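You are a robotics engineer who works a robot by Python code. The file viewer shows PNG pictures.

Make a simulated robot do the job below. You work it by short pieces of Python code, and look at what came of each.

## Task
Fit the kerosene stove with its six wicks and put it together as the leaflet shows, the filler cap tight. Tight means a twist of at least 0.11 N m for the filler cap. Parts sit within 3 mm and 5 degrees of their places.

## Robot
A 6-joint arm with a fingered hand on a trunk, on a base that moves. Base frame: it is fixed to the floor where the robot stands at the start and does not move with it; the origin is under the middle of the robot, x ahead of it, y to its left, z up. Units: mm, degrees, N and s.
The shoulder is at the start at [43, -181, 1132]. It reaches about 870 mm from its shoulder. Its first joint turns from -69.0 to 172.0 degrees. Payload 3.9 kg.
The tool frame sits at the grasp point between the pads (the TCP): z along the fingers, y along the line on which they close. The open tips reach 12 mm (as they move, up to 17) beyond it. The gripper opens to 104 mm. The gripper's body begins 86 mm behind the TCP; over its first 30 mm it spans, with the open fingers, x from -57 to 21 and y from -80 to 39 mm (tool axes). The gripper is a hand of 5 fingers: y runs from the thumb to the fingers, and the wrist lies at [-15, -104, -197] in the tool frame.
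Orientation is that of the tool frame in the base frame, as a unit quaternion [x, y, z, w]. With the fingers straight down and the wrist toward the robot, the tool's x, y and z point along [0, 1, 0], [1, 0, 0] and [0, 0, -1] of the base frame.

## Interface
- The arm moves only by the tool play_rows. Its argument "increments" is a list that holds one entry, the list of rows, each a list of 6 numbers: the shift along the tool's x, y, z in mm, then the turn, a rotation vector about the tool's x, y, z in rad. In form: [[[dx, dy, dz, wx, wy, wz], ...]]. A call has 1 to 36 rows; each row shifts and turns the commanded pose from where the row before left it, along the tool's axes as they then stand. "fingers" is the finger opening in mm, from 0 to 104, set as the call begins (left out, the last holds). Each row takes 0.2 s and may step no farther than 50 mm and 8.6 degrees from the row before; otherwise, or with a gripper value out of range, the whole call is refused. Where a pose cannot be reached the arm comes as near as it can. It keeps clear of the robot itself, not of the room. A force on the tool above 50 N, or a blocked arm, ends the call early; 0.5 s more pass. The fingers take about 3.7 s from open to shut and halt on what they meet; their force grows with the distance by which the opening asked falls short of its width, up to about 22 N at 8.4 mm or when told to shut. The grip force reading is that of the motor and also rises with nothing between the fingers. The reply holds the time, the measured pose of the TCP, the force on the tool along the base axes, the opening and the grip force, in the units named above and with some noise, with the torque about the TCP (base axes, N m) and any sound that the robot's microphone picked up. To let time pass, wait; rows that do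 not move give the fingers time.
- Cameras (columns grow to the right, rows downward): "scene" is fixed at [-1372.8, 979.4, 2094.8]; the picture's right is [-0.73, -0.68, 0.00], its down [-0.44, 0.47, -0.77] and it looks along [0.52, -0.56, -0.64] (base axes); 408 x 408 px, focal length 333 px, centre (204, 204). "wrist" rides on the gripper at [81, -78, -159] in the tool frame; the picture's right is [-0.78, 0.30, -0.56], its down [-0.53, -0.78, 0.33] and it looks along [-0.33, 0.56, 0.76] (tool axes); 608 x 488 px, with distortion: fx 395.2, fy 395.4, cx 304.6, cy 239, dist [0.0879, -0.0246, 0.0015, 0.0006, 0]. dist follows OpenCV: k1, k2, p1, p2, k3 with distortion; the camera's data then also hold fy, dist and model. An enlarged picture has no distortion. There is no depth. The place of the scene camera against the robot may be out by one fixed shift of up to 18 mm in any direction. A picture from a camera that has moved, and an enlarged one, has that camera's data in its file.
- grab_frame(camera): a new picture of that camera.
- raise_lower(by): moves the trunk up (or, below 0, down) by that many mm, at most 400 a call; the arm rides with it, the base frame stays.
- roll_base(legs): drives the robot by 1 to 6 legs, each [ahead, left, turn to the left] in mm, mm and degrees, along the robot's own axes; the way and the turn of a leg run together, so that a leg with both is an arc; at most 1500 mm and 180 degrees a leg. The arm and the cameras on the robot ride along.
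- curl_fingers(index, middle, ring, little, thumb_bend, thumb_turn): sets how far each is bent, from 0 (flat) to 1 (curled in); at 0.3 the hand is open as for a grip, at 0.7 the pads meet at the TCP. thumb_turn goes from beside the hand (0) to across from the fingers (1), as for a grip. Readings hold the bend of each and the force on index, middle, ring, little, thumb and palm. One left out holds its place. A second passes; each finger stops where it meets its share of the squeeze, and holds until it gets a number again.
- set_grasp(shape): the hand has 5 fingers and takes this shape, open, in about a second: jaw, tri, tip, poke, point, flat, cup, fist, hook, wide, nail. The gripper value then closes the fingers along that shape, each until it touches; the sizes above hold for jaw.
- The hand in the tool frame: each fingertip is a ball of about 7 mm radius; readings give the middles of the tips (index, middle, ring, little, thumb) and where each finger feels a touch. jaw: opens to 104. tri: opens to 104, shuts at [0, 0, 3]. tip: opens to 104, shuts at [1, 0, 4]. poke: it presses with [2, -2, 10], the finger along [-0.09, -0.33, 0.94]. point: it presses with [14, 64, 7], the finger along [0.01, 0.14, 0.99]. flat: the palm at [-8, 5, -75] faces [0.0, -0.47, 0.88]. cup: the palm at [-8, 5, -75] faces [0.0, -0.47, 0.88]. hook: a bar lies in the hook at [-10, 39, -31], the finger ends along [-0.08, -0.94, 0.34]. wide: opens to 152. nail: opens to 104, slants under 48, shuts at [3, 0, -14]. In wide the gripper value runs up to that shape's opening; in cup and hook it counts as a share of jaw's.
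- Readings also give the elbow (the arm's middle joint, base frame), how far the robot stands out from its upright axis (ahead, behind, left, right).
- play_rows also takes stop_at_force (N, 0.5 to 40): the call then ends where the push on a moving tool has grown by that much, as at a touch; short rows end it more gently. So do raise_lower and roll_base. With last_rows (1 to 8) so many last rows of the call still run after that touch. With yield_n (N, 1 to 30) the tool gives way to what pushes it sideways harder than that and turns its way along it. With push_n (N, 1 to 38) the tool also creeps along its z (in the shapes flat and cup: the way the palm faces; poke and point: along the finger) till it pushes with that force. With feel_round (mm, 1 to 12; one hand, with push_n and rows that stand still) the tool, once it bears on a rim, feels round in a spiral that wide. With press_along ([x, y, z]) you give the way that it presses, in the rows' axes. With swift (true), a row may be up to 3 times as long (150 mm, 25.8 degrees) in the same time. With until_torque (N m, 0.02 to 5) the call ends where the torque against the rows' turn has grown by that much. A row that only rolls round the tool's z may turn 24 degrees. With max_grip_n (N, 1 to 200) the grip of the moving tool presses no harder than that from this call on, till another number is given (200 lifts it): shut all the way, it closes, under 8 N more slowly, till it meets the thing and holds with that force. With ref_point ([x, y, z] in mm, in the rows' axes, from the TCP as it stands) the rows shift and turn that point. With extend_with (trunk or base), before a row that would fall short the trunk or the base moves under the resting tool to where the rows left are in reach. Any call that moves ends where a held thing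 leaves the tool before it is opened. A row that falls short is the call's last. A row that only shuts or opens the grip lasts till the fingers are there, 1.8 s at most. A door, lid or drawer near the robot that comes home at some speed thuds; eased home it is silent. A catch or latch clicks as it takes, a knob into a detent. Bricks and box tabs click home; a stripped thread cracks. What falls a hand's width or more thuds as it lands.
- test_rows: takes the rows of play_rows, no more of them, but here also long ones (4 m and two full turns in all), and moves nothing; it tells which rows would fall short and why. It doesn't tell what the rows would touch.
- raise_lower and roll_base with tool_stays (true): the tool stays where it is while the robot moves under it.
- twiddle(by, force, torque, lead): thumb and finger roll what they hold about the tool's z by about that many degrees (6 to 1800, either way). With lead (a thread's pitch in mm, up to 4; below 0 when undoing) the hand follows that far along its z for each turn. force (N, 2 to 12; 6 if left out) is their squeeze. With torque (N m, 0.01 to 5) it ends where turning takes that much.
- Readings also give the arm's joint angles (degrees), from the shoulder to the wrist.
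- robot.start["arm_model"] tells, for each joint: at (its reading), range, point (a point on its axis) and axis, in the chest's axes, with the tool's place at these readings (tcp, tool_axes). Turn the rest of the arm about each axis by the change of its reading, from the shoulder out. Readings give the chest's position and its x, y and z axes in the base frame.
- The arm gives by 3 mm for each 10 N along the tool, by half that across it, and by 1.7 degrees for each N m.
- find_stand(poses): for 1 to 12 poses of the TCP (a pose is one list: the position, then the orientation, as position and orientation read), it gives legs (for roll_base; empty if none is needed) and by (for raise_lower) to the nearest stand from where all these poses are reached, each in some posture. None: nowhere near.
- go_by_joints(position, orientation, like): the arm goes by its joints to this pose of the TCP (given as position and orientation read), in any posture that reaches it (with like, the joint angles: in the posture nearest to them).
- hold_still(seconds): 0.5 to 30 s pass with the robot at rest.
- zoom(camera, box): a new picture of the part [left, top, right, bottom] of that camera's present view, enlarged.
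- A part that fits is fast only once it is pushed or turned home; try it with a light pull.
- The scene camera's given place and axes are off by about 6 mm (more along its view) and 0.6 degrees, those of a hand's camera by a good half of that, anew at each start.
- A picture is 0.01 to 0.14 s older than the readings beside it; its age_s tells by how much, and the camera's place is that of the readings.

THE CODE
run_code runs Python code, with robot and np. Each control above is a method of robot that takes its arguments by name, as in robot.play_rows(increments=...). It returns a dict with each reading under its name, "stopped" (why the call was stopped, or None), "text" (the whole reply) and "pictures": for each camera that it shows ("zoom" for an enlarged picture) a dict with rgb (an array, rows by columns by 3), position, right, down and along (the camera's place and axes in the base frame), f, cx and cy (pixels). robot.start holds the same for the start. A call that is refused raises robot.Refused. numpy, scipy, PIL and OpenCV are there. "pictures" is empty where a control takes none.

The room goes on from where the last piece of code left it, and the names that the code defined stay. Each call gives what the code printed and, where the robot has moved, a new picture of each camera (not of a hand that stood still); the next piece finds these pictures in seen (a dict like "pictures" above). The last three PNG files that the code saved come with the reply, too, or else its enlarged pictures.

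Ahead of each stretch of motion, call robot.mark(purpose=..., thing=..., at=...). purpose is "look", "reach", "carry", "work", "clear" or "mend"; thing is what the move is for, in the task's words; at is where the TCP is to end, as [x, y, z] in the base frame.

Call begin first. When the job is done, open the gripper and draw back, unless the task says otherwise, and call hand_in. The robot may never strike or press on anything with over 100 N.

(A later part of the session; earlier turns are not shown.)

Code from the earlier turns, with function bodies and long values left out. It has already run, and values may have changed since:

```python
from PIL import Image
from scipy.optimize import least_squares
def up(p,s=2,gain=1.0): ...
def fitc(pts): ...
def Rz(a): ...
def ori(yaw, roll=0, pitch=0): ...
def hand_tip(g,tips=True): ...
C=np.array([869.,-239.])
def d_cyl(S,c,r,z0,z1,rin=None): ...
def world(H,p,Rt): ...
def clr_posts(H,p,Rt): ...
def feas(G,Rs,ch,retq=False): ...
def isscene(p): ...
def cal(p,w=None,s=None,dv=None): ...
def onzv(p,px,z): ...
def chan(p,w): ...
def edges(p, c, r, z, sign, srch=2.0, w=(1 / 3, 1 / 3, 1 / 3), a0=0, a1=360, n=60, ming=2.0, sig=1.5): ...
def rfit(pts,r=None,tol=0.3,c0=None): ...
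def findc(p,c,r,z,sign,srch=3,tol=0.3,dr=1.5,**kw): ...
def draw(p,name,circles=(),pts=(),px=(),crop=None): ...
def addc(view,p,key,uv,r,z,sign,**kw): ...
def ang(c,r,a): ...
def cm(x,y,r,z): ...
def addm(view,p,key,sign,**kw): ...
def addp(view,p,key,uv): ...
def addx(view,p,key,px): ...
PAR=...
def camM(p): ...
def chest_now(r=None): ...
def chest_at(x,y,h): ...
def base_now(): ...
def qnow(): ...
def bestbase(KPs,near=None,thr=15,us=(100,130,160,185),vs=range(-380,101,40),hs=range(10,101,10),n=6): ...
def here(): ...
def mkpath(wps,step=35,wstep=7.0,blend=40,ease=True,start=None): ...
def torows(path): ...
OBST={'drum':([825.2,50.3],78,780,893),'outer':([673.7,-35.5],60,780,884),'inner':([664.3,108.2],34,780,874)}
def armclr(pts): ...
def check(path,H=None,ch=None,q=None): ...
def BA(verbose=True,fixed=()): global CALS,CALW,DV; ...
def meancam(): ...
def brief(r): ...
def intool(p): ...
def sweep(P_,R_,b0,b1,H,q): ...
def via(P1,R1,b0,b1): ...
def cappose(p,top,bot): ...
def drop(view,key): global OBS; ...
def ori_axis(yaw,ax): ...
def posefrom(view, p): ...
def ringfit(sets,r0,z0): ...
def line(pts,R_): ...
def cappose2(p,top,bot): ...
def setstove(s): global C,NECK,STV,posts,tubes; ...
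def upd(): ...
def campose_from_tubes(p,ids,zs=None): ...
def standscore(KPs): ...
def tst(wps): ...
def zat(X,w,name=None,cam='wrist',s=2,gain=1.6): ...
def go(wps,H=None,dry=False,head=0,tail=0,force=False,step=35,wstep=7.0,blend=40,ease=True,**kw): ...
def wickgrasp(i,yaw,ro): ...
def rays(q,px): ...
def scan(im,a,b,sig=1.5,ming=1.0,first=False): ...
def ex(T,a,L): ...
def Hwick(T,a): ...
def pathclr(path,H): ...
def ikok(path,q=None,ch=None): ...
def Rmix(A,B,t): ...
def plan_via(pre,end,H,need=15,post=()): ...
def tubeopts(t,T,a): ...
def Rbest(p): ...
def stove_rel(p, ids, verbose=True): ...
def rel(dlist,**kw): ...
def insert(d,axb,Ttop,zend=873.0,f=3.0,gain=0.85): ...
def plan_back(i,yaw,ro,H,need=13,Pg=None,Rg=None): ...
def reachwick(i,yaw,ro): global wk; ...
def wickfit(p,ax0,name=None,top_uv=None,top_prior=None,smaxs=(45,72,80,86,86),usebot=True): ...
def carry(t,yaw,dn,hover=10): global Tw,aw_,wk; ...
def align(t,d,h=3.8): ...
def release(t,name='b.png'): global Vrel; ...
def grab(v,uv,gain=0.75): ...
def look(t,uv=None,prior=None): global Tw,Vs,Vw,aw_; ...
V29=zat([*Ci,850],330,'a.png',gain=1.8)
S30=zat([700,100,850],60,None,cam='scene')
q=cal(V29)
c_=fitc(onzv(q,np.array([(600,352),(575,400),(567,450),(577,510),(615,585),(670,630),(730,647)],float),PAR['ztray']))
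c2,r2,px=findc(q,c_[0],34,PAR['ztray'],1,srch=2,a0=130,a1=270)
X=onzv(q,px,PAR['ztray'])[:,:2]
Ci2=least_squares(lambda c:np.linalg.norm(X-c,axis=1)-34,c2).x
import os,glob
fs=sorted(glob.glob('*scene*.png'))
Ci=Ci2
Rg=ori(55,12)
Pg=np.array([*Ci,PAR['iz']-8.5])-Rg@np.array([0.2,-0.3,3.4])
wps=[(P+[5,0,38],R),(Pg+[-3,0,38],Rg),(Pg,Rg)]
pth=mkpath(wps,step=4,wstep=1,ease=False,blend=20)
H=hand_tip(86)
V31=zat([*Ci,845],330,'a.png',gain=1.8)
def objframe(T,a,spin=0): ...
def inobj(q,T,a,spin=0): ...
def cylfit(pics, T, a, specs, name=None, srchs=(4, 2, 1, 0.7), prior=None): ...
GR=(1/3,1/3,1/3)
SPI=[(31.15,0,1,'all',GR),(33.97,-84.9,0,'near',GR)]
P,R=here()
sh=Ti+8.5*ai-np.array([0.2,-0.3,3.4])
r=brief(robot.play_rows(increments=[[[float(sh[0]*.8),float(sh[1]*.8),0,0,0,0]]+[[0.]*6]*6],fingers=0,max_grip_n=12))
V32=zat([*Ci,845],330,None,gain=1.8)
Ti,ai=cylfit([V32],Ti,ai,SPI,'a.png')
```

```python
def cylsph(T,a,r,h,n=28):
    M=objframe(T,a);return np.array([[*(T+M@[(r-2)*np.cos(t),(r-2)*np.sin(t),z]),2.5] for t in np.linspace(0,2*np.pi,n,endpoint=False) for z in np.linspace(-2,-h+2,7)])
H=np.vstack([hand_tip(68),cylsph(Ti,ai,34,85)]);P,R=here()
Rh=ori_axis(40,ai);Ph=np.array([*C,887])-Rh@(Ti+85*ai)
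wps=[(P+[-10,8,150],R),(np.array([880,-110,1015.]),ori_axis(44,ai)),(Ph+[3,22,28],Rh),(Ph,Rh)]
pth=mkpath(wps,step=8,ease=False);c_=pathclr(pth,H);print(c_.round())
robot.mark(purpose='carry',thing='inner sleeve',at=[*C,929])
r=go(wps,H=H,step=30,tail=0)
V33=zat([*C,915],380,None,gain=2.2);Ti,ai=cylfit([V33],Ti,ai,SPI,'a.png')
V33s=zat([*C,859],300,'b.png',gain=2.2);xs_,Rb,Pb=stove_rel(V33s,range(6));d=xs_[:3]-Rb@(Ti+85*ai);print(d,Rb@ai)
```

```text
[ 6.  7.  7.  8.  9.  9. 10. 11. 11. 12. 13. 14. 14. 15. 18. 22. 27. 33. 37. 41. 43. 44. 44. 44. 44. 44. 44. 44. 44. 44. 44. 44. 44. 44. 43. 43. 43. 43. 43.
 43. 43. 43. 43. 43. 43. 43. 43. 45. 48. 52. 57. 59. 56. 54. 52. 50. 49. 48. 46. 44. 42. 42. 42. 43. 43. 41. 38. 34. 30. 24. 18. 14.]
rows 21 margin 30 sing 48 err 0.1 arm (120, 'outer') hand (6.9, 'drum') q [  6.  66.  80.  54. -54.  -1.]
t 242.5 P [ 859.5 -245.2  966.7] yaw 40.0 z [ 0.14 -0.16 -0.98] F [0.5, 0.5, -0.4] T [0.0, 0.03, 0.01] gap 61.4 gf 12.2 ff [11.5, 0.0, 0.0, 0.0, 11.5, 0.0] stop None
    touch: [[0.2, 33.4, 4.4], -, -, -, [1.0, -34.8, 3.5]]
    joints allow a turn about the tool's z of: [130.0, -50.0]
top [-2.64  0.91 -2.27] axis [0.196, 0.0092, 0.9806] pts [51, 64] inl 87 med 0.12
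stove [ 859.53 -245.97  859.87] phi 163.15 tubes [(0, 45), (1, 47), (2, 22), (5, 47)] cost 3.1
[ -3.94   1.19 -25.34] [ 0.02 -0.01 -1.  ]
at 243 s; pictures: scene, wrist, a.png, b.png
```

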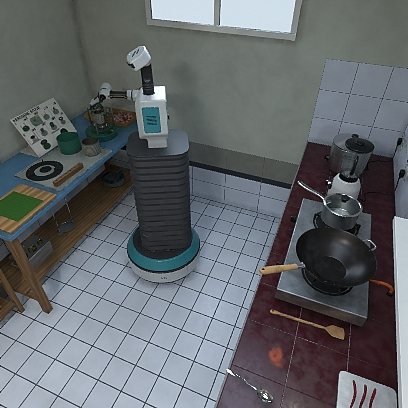

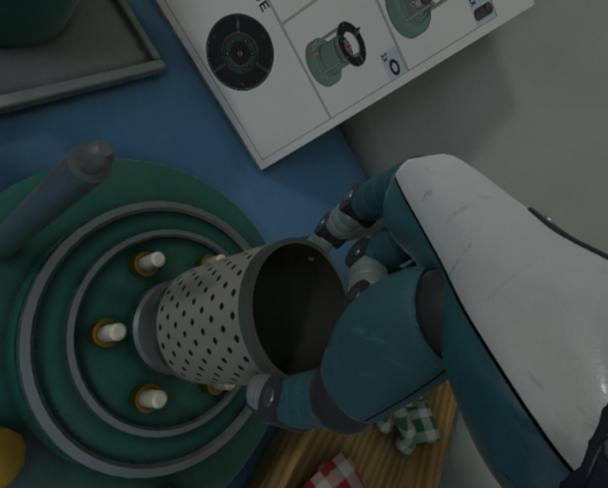

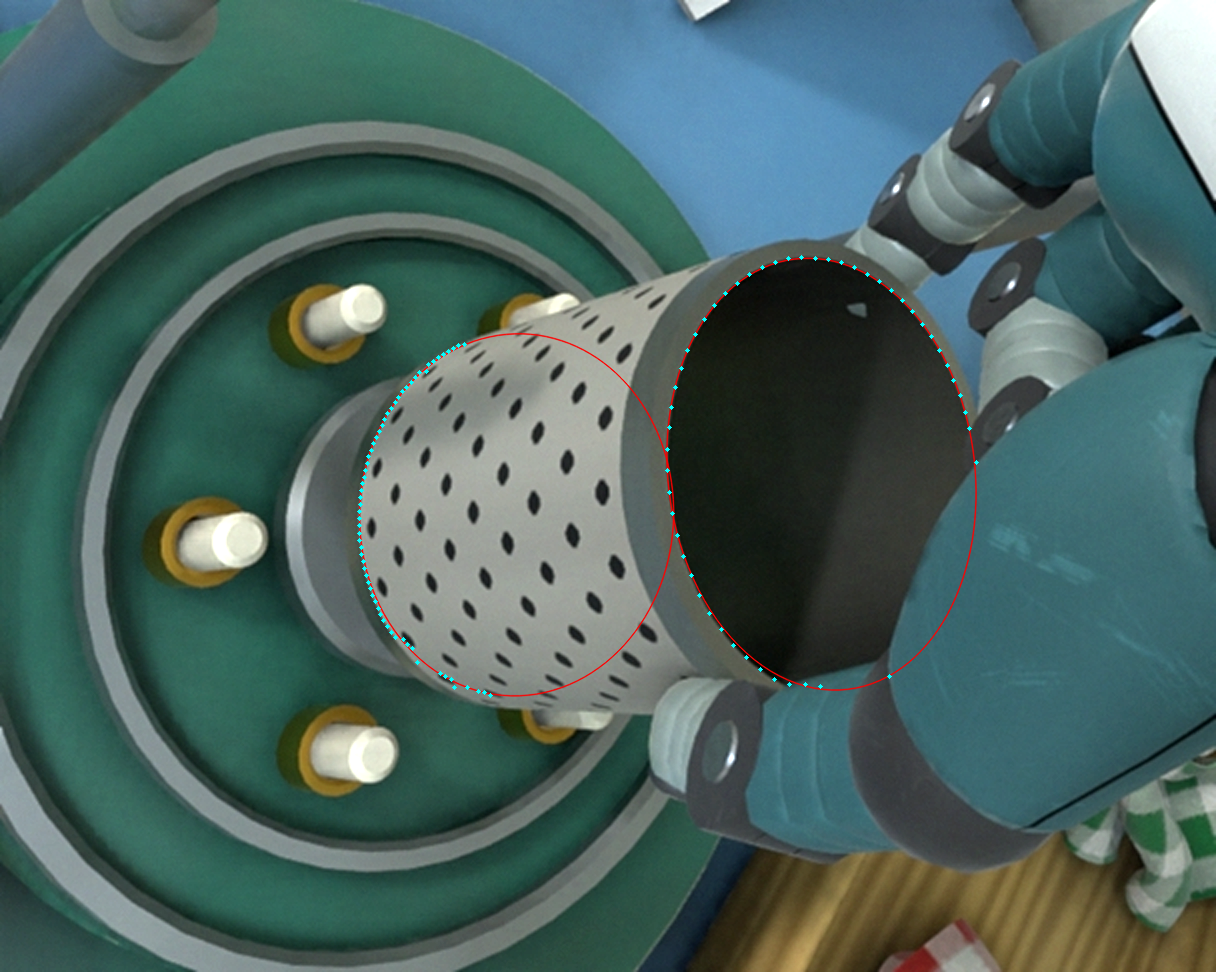

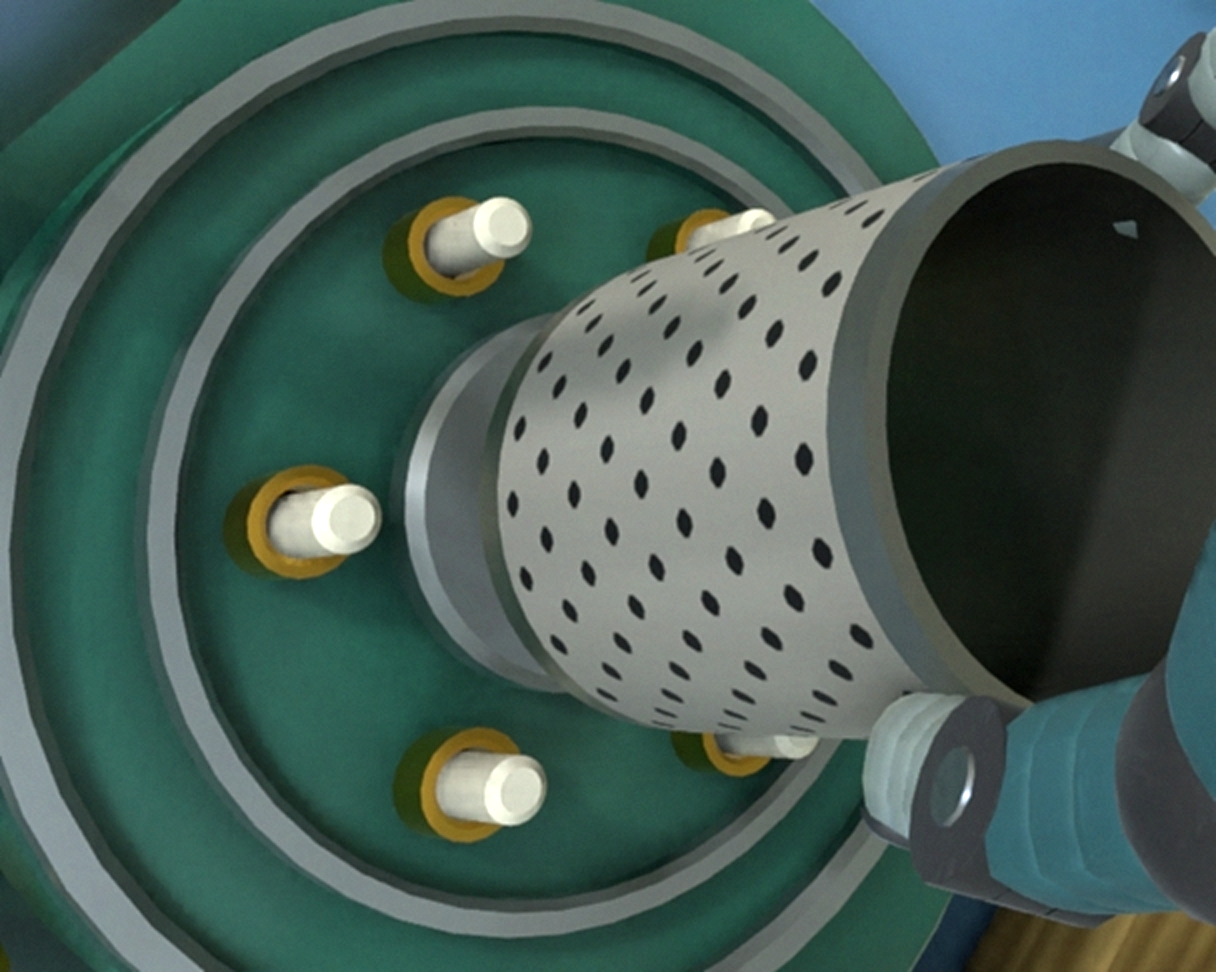

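```python
import inspect
Ti=np.array([-1.49,-0.97,-5.44]); ai=np.array([0.2103,-0.0065,0.9776])
p=robot.grab_frame(camera='wrist')['pictures']['wrist']
Image.fromarray(up(p,2,1.5)['rgb']).save('a.png')
P,R_=here()
print(R_@ai)
V34=zat(P+R_@(Ti+45*ai),260,'b.png')
draw(inobj(intool(V34),Ti,ai),'c.png',circles=[((0,0),31.15,0),((0,0),33.97,0),((0,0),33.97,-84.9)])
```

```text
[-0. -0. -1.]
at 243 s; pictures: a.png, b.png, c.png
```

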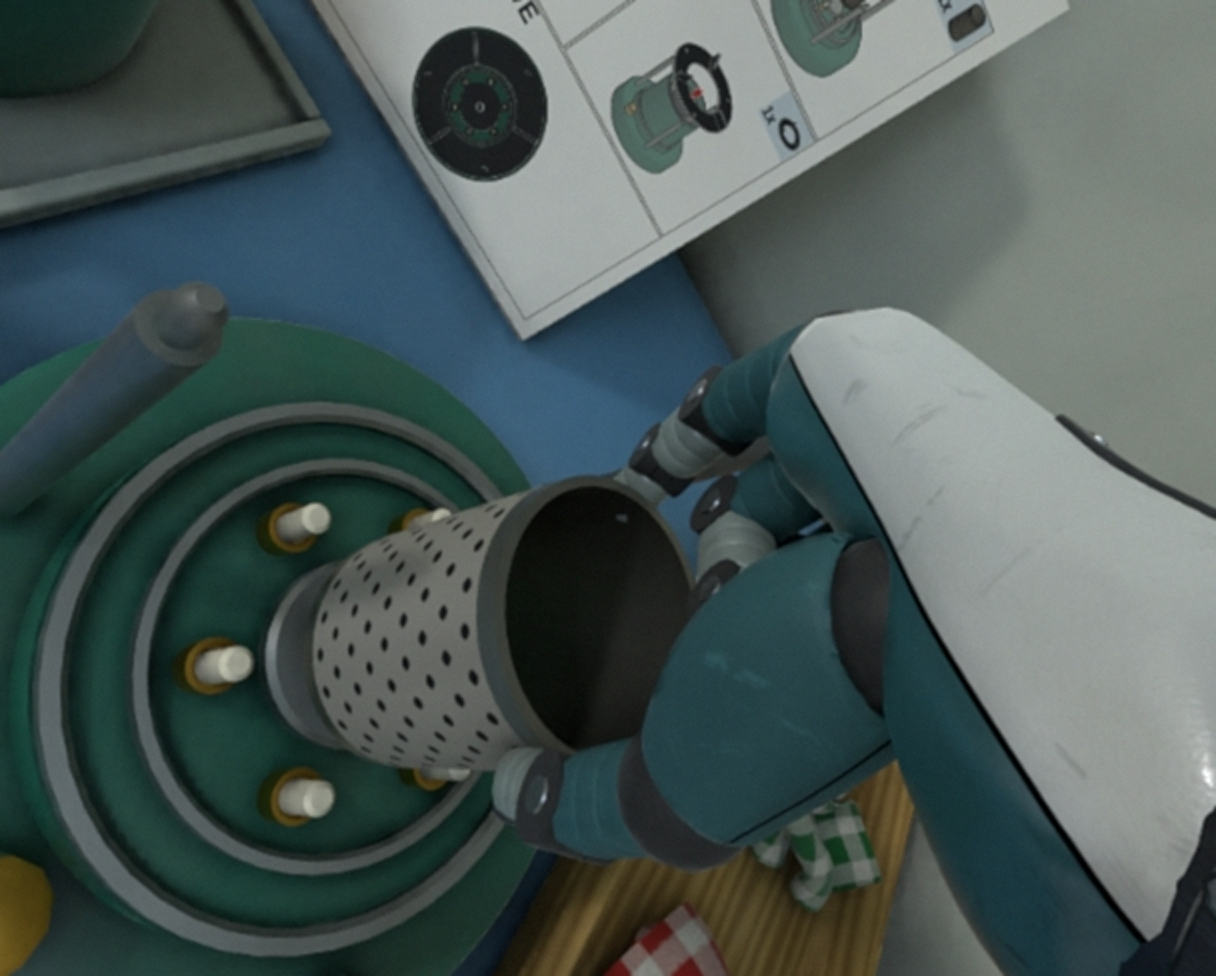

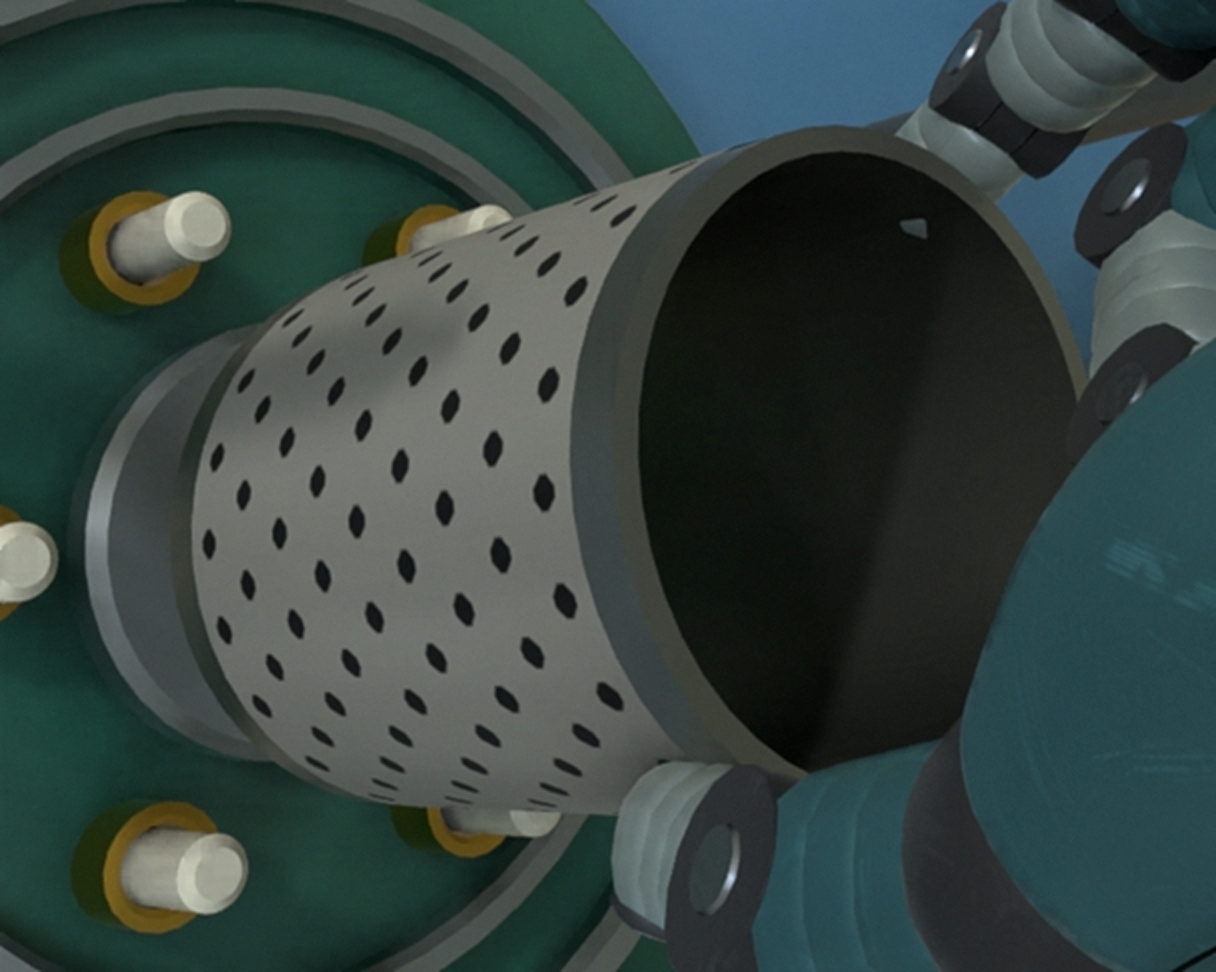

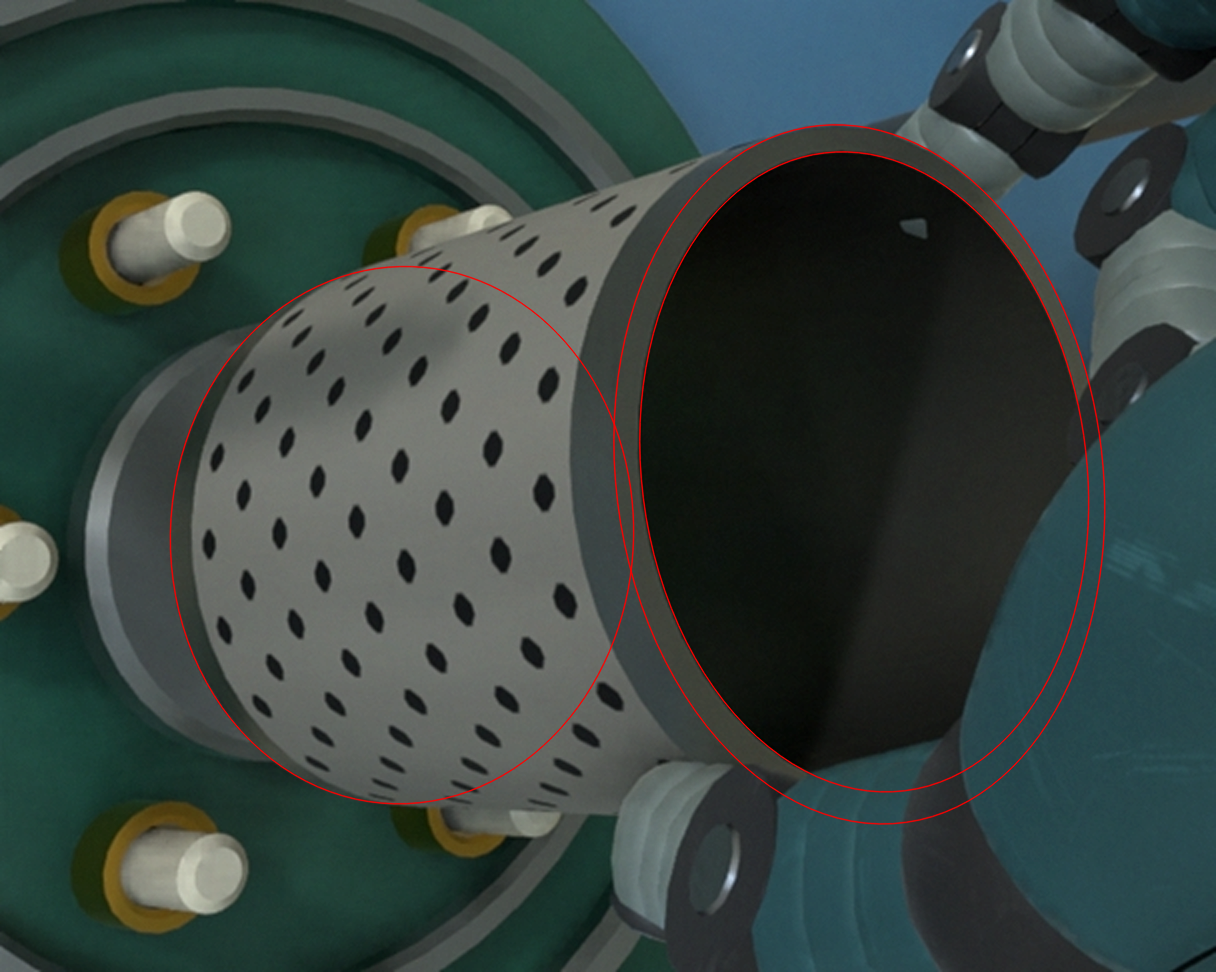

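```python
np.set_printoptions(precision=2,suppress=True)
Ti2,ai2=cylfit([V34],Ti,ai,SPI,'c.png',srchs=(0.8,0.6),prior=[1,1,1,.02,.02])
V34s=zat([*C,860],260,'b.png')
xs_,Rb,Pb=stove_rel(V34s,range(6))
print('d',xs_[:3]-Rb@(Ti+85*ai), 'd2',xs_[:3]-Rb@(Ti2+85*ai2),'axis',Rb@ai2)
```

```text
top [-1.4  -1.   -5.44] axis [0.2087, -0.006, 0.978] pts [49, 64] inl 101 med 0.03
stove [ 859.55 -245.99  859.88] phi 163.16 tubes [(0, 46), (1, 47), (2, 22), (4, 20), (5, 46)] cost 3.3
d [  0.49   0.91 -28.16] d2 [  0.46   0.94 -28.14] axis [-0.   -0.01 -1.  ]
at 243 s; pictures: c.png, b.png
```

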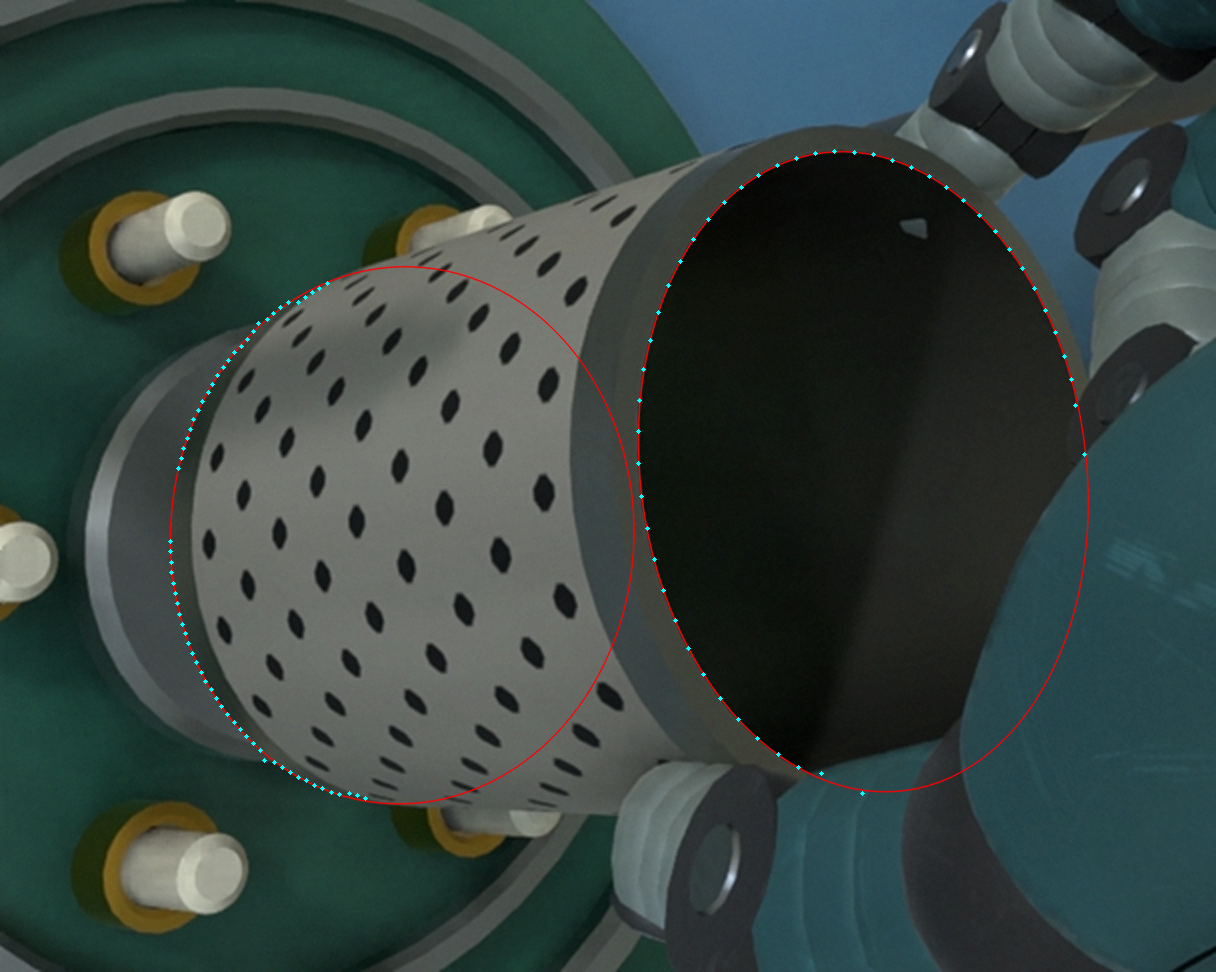

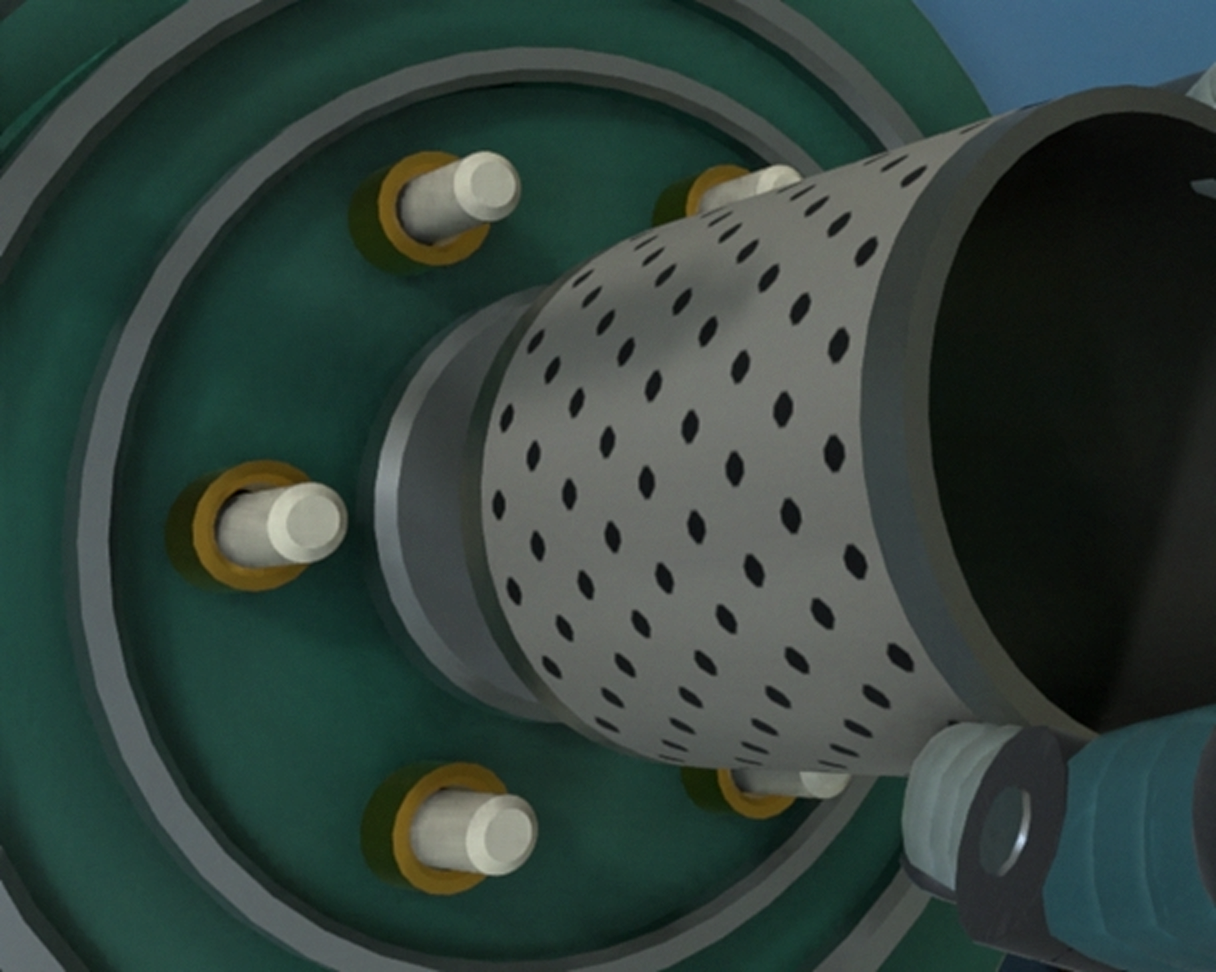

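```python
Ti,ai=Ti2,ai2
robot.mark(purpose='carry',thing='inner sleeve',at=[860.0,-244.3,929.0])
r=rel([[0.3,0.6,-3],[0.15,0.3,-5],[0,0,-5],[0,0,-5],[0,0,-5],[0,0,-3],[0,0,-1.5],[0,0,0],[0,0,0]],stop_at_force=3)
V35=zat([*C,875],280,'b.png')
xs_,Rb,Pb=stove_rel(V35,range(6))
Ti2,ai2=cylfit([V35],Ti,ai,SPI,'c.png',srchs=(0.8,0.6),prior=[1,1,1,.02,.02])
print('d',xs_[:3]-Rb@(Ti+85*ai), 'd2',xs_[:3]-Rb@(Ti2+85*ai2),'axis',Rb@ai2)
```

```text
t 244.5 P [ 858.6 -242.8  938.8] yaw 40.0 z [ 0.14 -0.16 -0.98] F [0.3, 0.0, -0.3] T [0.01, 0.02, 0.02] gap 61.4 gf 11.9 ff [11.4, 0.0, 0.1, 0.0, 11.5, 0.1] stop None
    mean force: [-0.09, -0.31, -1.01]
    touch: [[0.2, 32.8, 4.5], -, -, -, [0.7, -35.6, 2.7]]
    joints allow a turn about the tool's z of: [120.0, -50.0]
stove [ 859.26 -245.83  859.51] phi 163.14 tubes [(0, 46), (1, 46), (2, 20), (5, 47)] cost 1.4
top [-1.41 -1.   -5.41] axis [0.2072, -0.0065, 0.9783] pts [47, 67] inl 109 med 0.03
d [ 1.36 -1.21 -0.23] d2 [ 1.3  -1.07 -0.21] axis [-0.   -0.01 -1.  ]
at 245 s; pictures: scene, wrist, b.png, c.png
```

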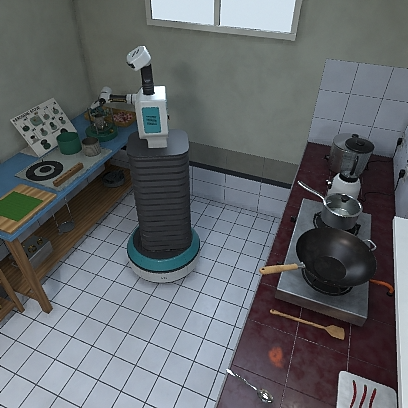

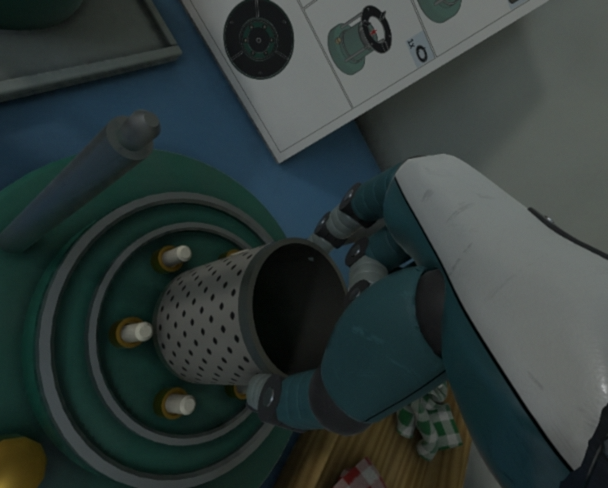

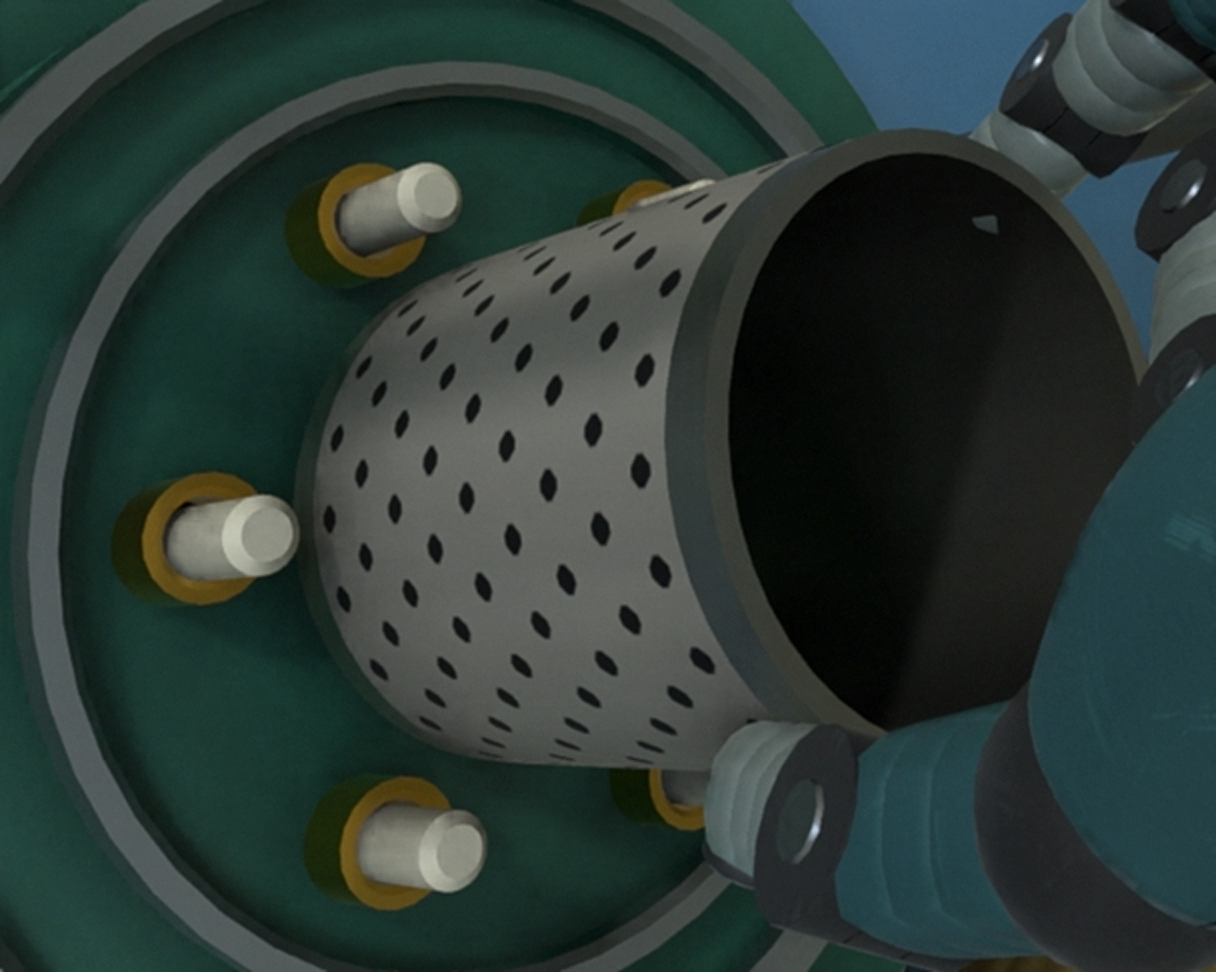

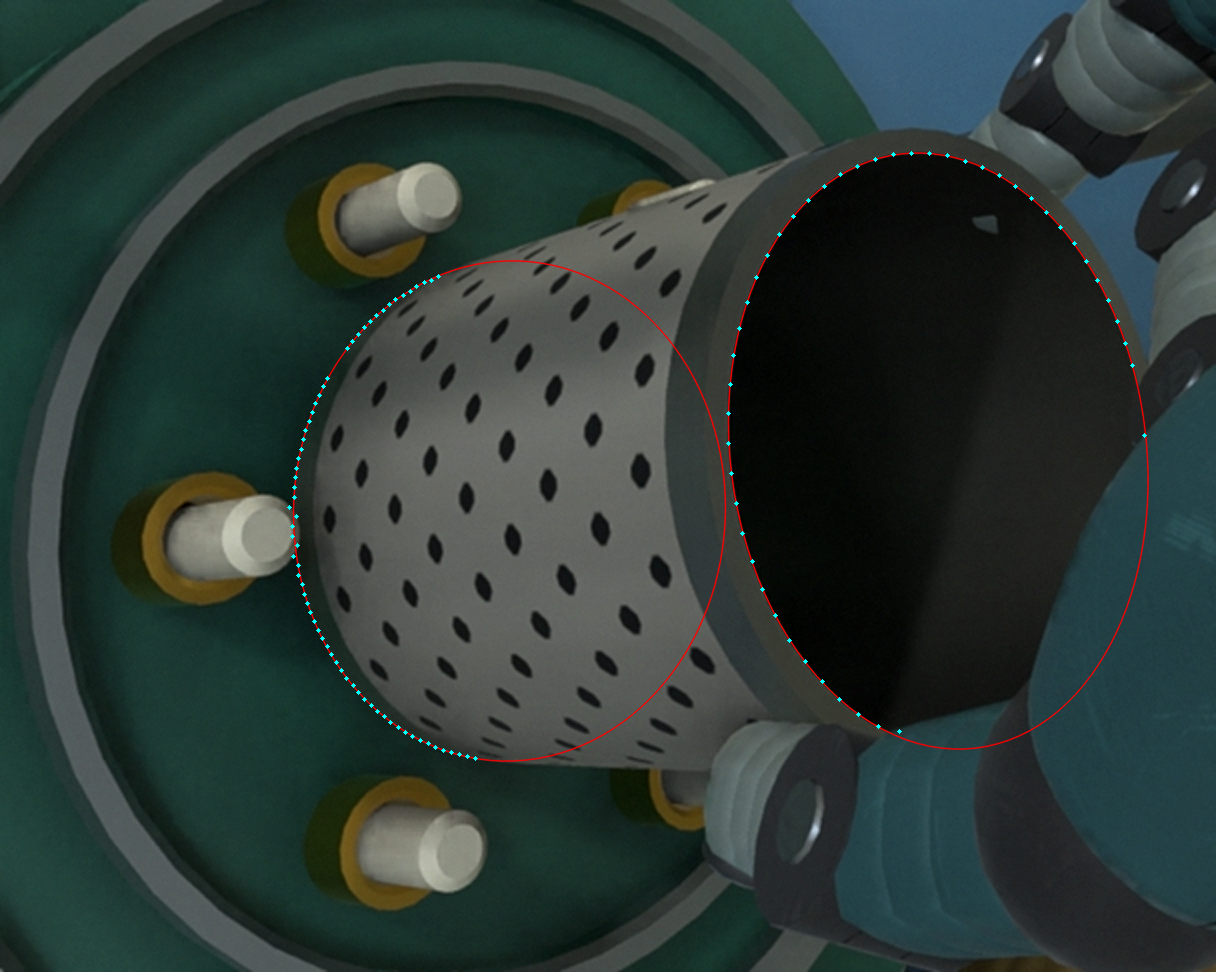

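```python
Ti,ai=Ti2,ai2
r=rel([[1.1,-0.9,-1],[0,0,-2],[0,0,-2],[0,0,-2],[0,0,-2],[0,0,-1.5],[0,0,-1],[0,0,-1],[0,0,-1],[0,0,0],[0,0,0]],stop_at_force=4)
V36=zat([*C,875],280,'b.png')
xs_,Rb,Pb=stove_rel(V36,range(6))
Ti2,ai2=cylfit([V36],Ti,ai,SPI,'c.png',srchs=(1.2,0.8,0.6),prior=[1,1,1,.02,.02])
print('d',xs_[:3]-Rb@(Ti+85*ai), 'd2',xs_[:3]-Rb@(Ti2+85*ai2),'axis',Rb@ai2)
```

```text
t 247.1 P [ 859.1 -245.4  928.7] yaw 40.0 z [ 0.14 -0.16 -0.98] F [-0.9, -0.8, 1.7] T [0.02, -0.05, -0.01] gap 60.1 gf 12.1 ff [11.8, 0.0, 0.0, 0.1, 12.0, 0.0] stop stopped in row 10: the force on the tool changed by as much as was asked; the commanded pose now lies on the row's line, as far along as the tool got
    touch: [[0.2, 33.0, 4.5], -, -, -, [-0.1, -34.7, 2.8]]
    joints allow a turn about the tool's z of: [120.0, -40.0]
    stopped in row 10: the force on the tool changed by as much as was asked; the commanded pose now lies on the row's line, as far along as the tool got
stove [ 858.82 -246.07  859.16] phi 163.17 tubes [(0, 46), (1, 46), (4, 20), (5, 46)] cost 2.1
top [-2.13 -1.32 -5.91] axis [0.2114, -0.0075, 0.9774] pts [47, 53] inl 95 med 0.03
d [-0.11  0.39 10.29] d2 [0.05 0.85 9.66] axis [-0. -0. -1.]
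at 247 s; pictures: scene, wrist, b.png, c.png
```

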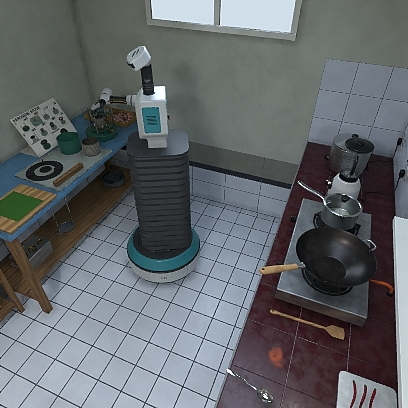

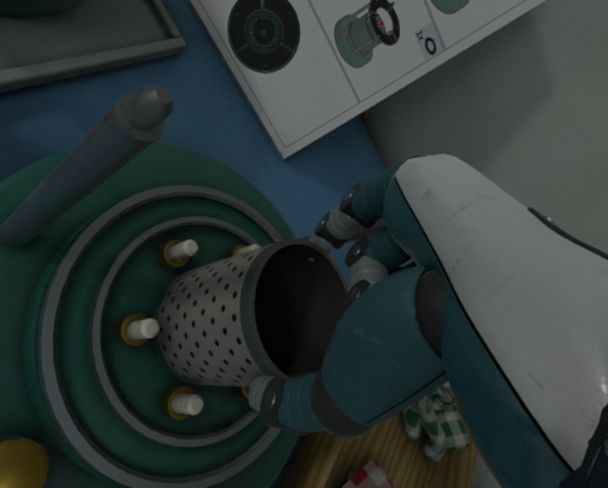

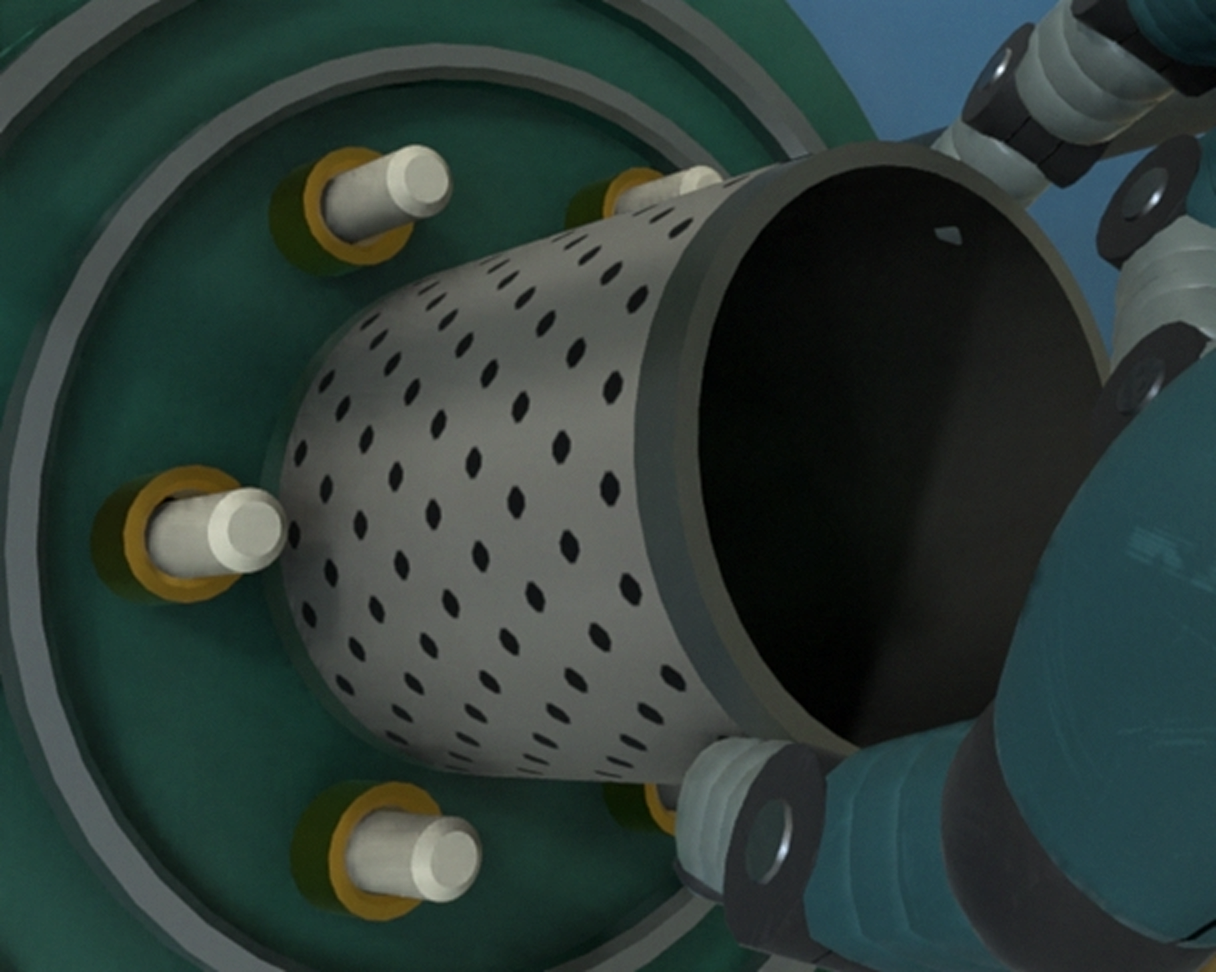

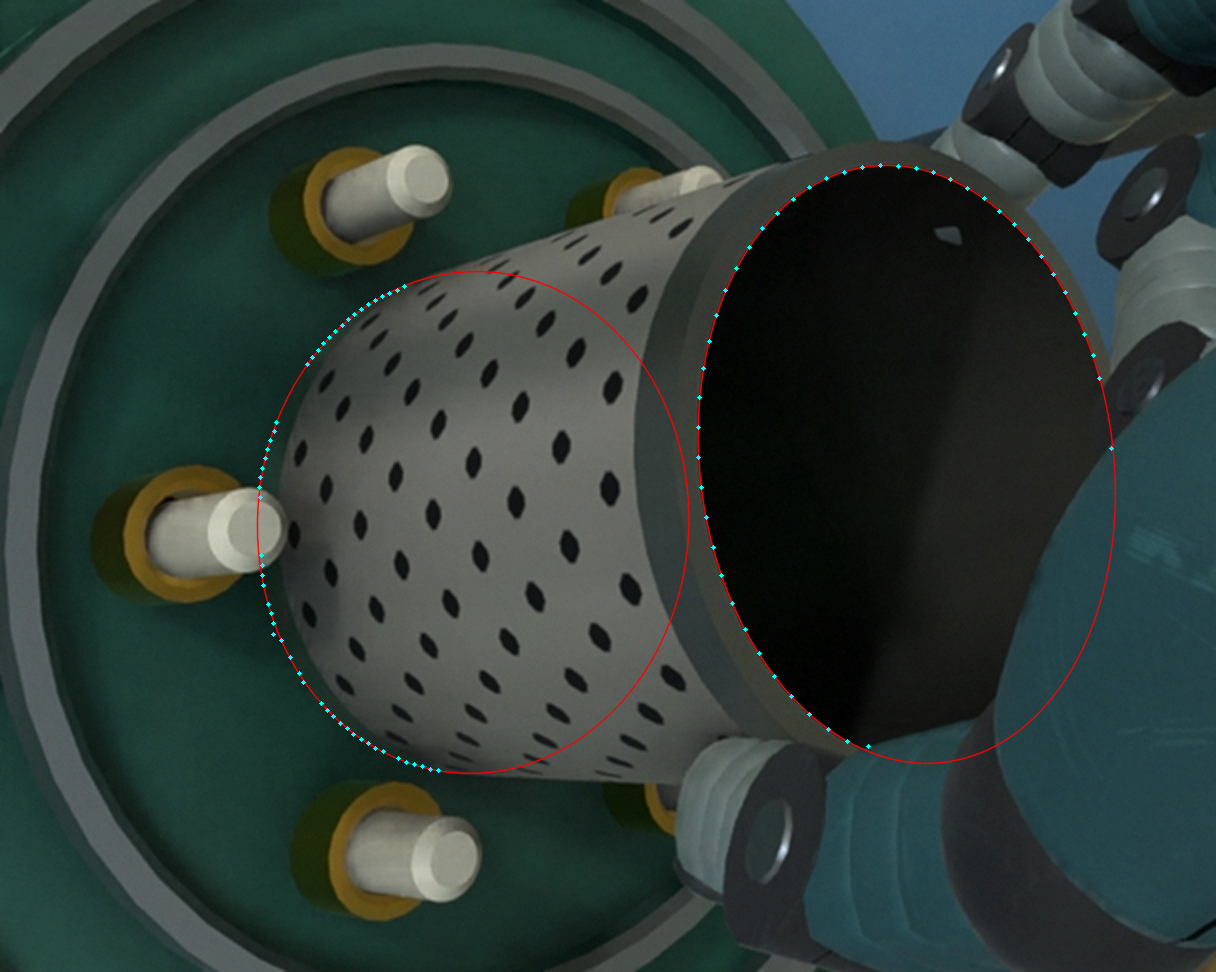

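```python
print(PAR); print(OBST)
S1=zat([730,150,820],100,'a.png',cam='scene')
q=cal(S1)
draw(q,'a.png',circles=[((701,312.5),38.9,797.3),((673.5,-35.5),59.4,882.6),((825,50.6),77.8,892.3),((702.7,319.7),123,791.4)])
```

```text
{'Cx': np.float64(868.3597049564145), 'Cy': np.float64(-243.120807277033), 'phi': np.float64(164.03184190865977), 'Rt': np.float64(46.00620258837277), 'zt': np.float64(859.3870217402306), 'rt': np.float64(7.825945818889846), 'nx': np.float64(765.4167132875538), 'ny': np.float64(-268.8429890460029), 'nz': np.float64(842.2252630615922), 'nr': np.float64(7.16073919494058), 'Rp': np.float64(105.13739810672317), 'pphi': np.float64(134.03105997634194), 'zp': np.float64(981.4572452265517), 'dx': np.float64(824.8859197526743), 'dy': np.float64(50.65875888928954), 'dr': np.float64(77.83314550940274), 'dz': np.float64(892.392007268216), 'dri': np.float64(74.81875208107108), 'ox': np.float64(673.3836211280274), 'oy': np.float64(-35.493639403672034), 'orr': np.float64(59.41445374414939), 'oz': np.float64(882.7102760155552), 'ori': np.float64(56.3138110799321), 'ix': np.float64(663.7866368411005), 'iy': np.float64(108.41263483906675), 'ir': np.float64(33.96800384711769), 'iri': np.float64(31.154354677024756), 'iz': np.float64(872.5802315629451), 'ztray': np.float64(787.6985161923631), 'gx': np.float64(702.5820701668222), 'gy': np.float64(319.7342522726965), 'gphi': np.float64(38.13257011287052), 'gR': np.float64(104.94341564270715), 'gz': np.float64(791.5417334927951), 'ghr': np.float64(4.980513131023656), 'gro': np.float64(124.0), 'kx': np.float64(814.3474897700484), 'ky': np.float64(162.7685459806874), 'kr': np.float64(14.522846476336738), 'kz': np.float64(803.7158875014187), 'ztank': np.float64(829.6319603486014), 'nro': np.float64(9.599385309107019), 'wz':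 877.7, 'lx': np.float64(700.828002990612), 'ly': np.float64(312.5299487051804), 'lr': np.float64(38.925041531726876), 'lz': np.float64(797.3805468539756), 'lkz': np.float64(812.9374235943827), 'wx0': np.float64(488.53664350528777), 'wy0': np.float64(339.6208598557729), 'wx1': np.float64(501.07133105678304), 'wy1': np.float64(300.11947795050673), 'wx2': np.float64(513.9905159238599), 'wy2': np.float64(260.4241078241404), 'wx3': np.float64(527.0808987178463), 'wy3': np.float64(220.540122236708), 'wx4': np.float64(539.9025095706515), 'wy4': np.float64(180.89360499895366), 'wx5': np.float64(553.1774749468015), 'wy5': np.float64(140.9332842895443)}
{'drum': ([825.2, 50.3], 78, 780, 893), 'outer': ([673.7, -35.5], 60, 780, 884), 'wick2': (array([ 868.82, -290.64]), 5, 780, 874), 'wick1': (array([ 824.8 , -277.32]), 5, 780, 875), 'wick3': (array([ 902.38, -259.18]), 5, 780, 875), 'wick4': (array([ 891.9 , -214.38]), 5, 780, 875), 'wick0': (array([ 814.32, -232.52]), 5, 780, 875), 'wick5': (array([ 848.23, -200.81]), 5, 780, 875)}
at 247 s; pictures: a.png
```

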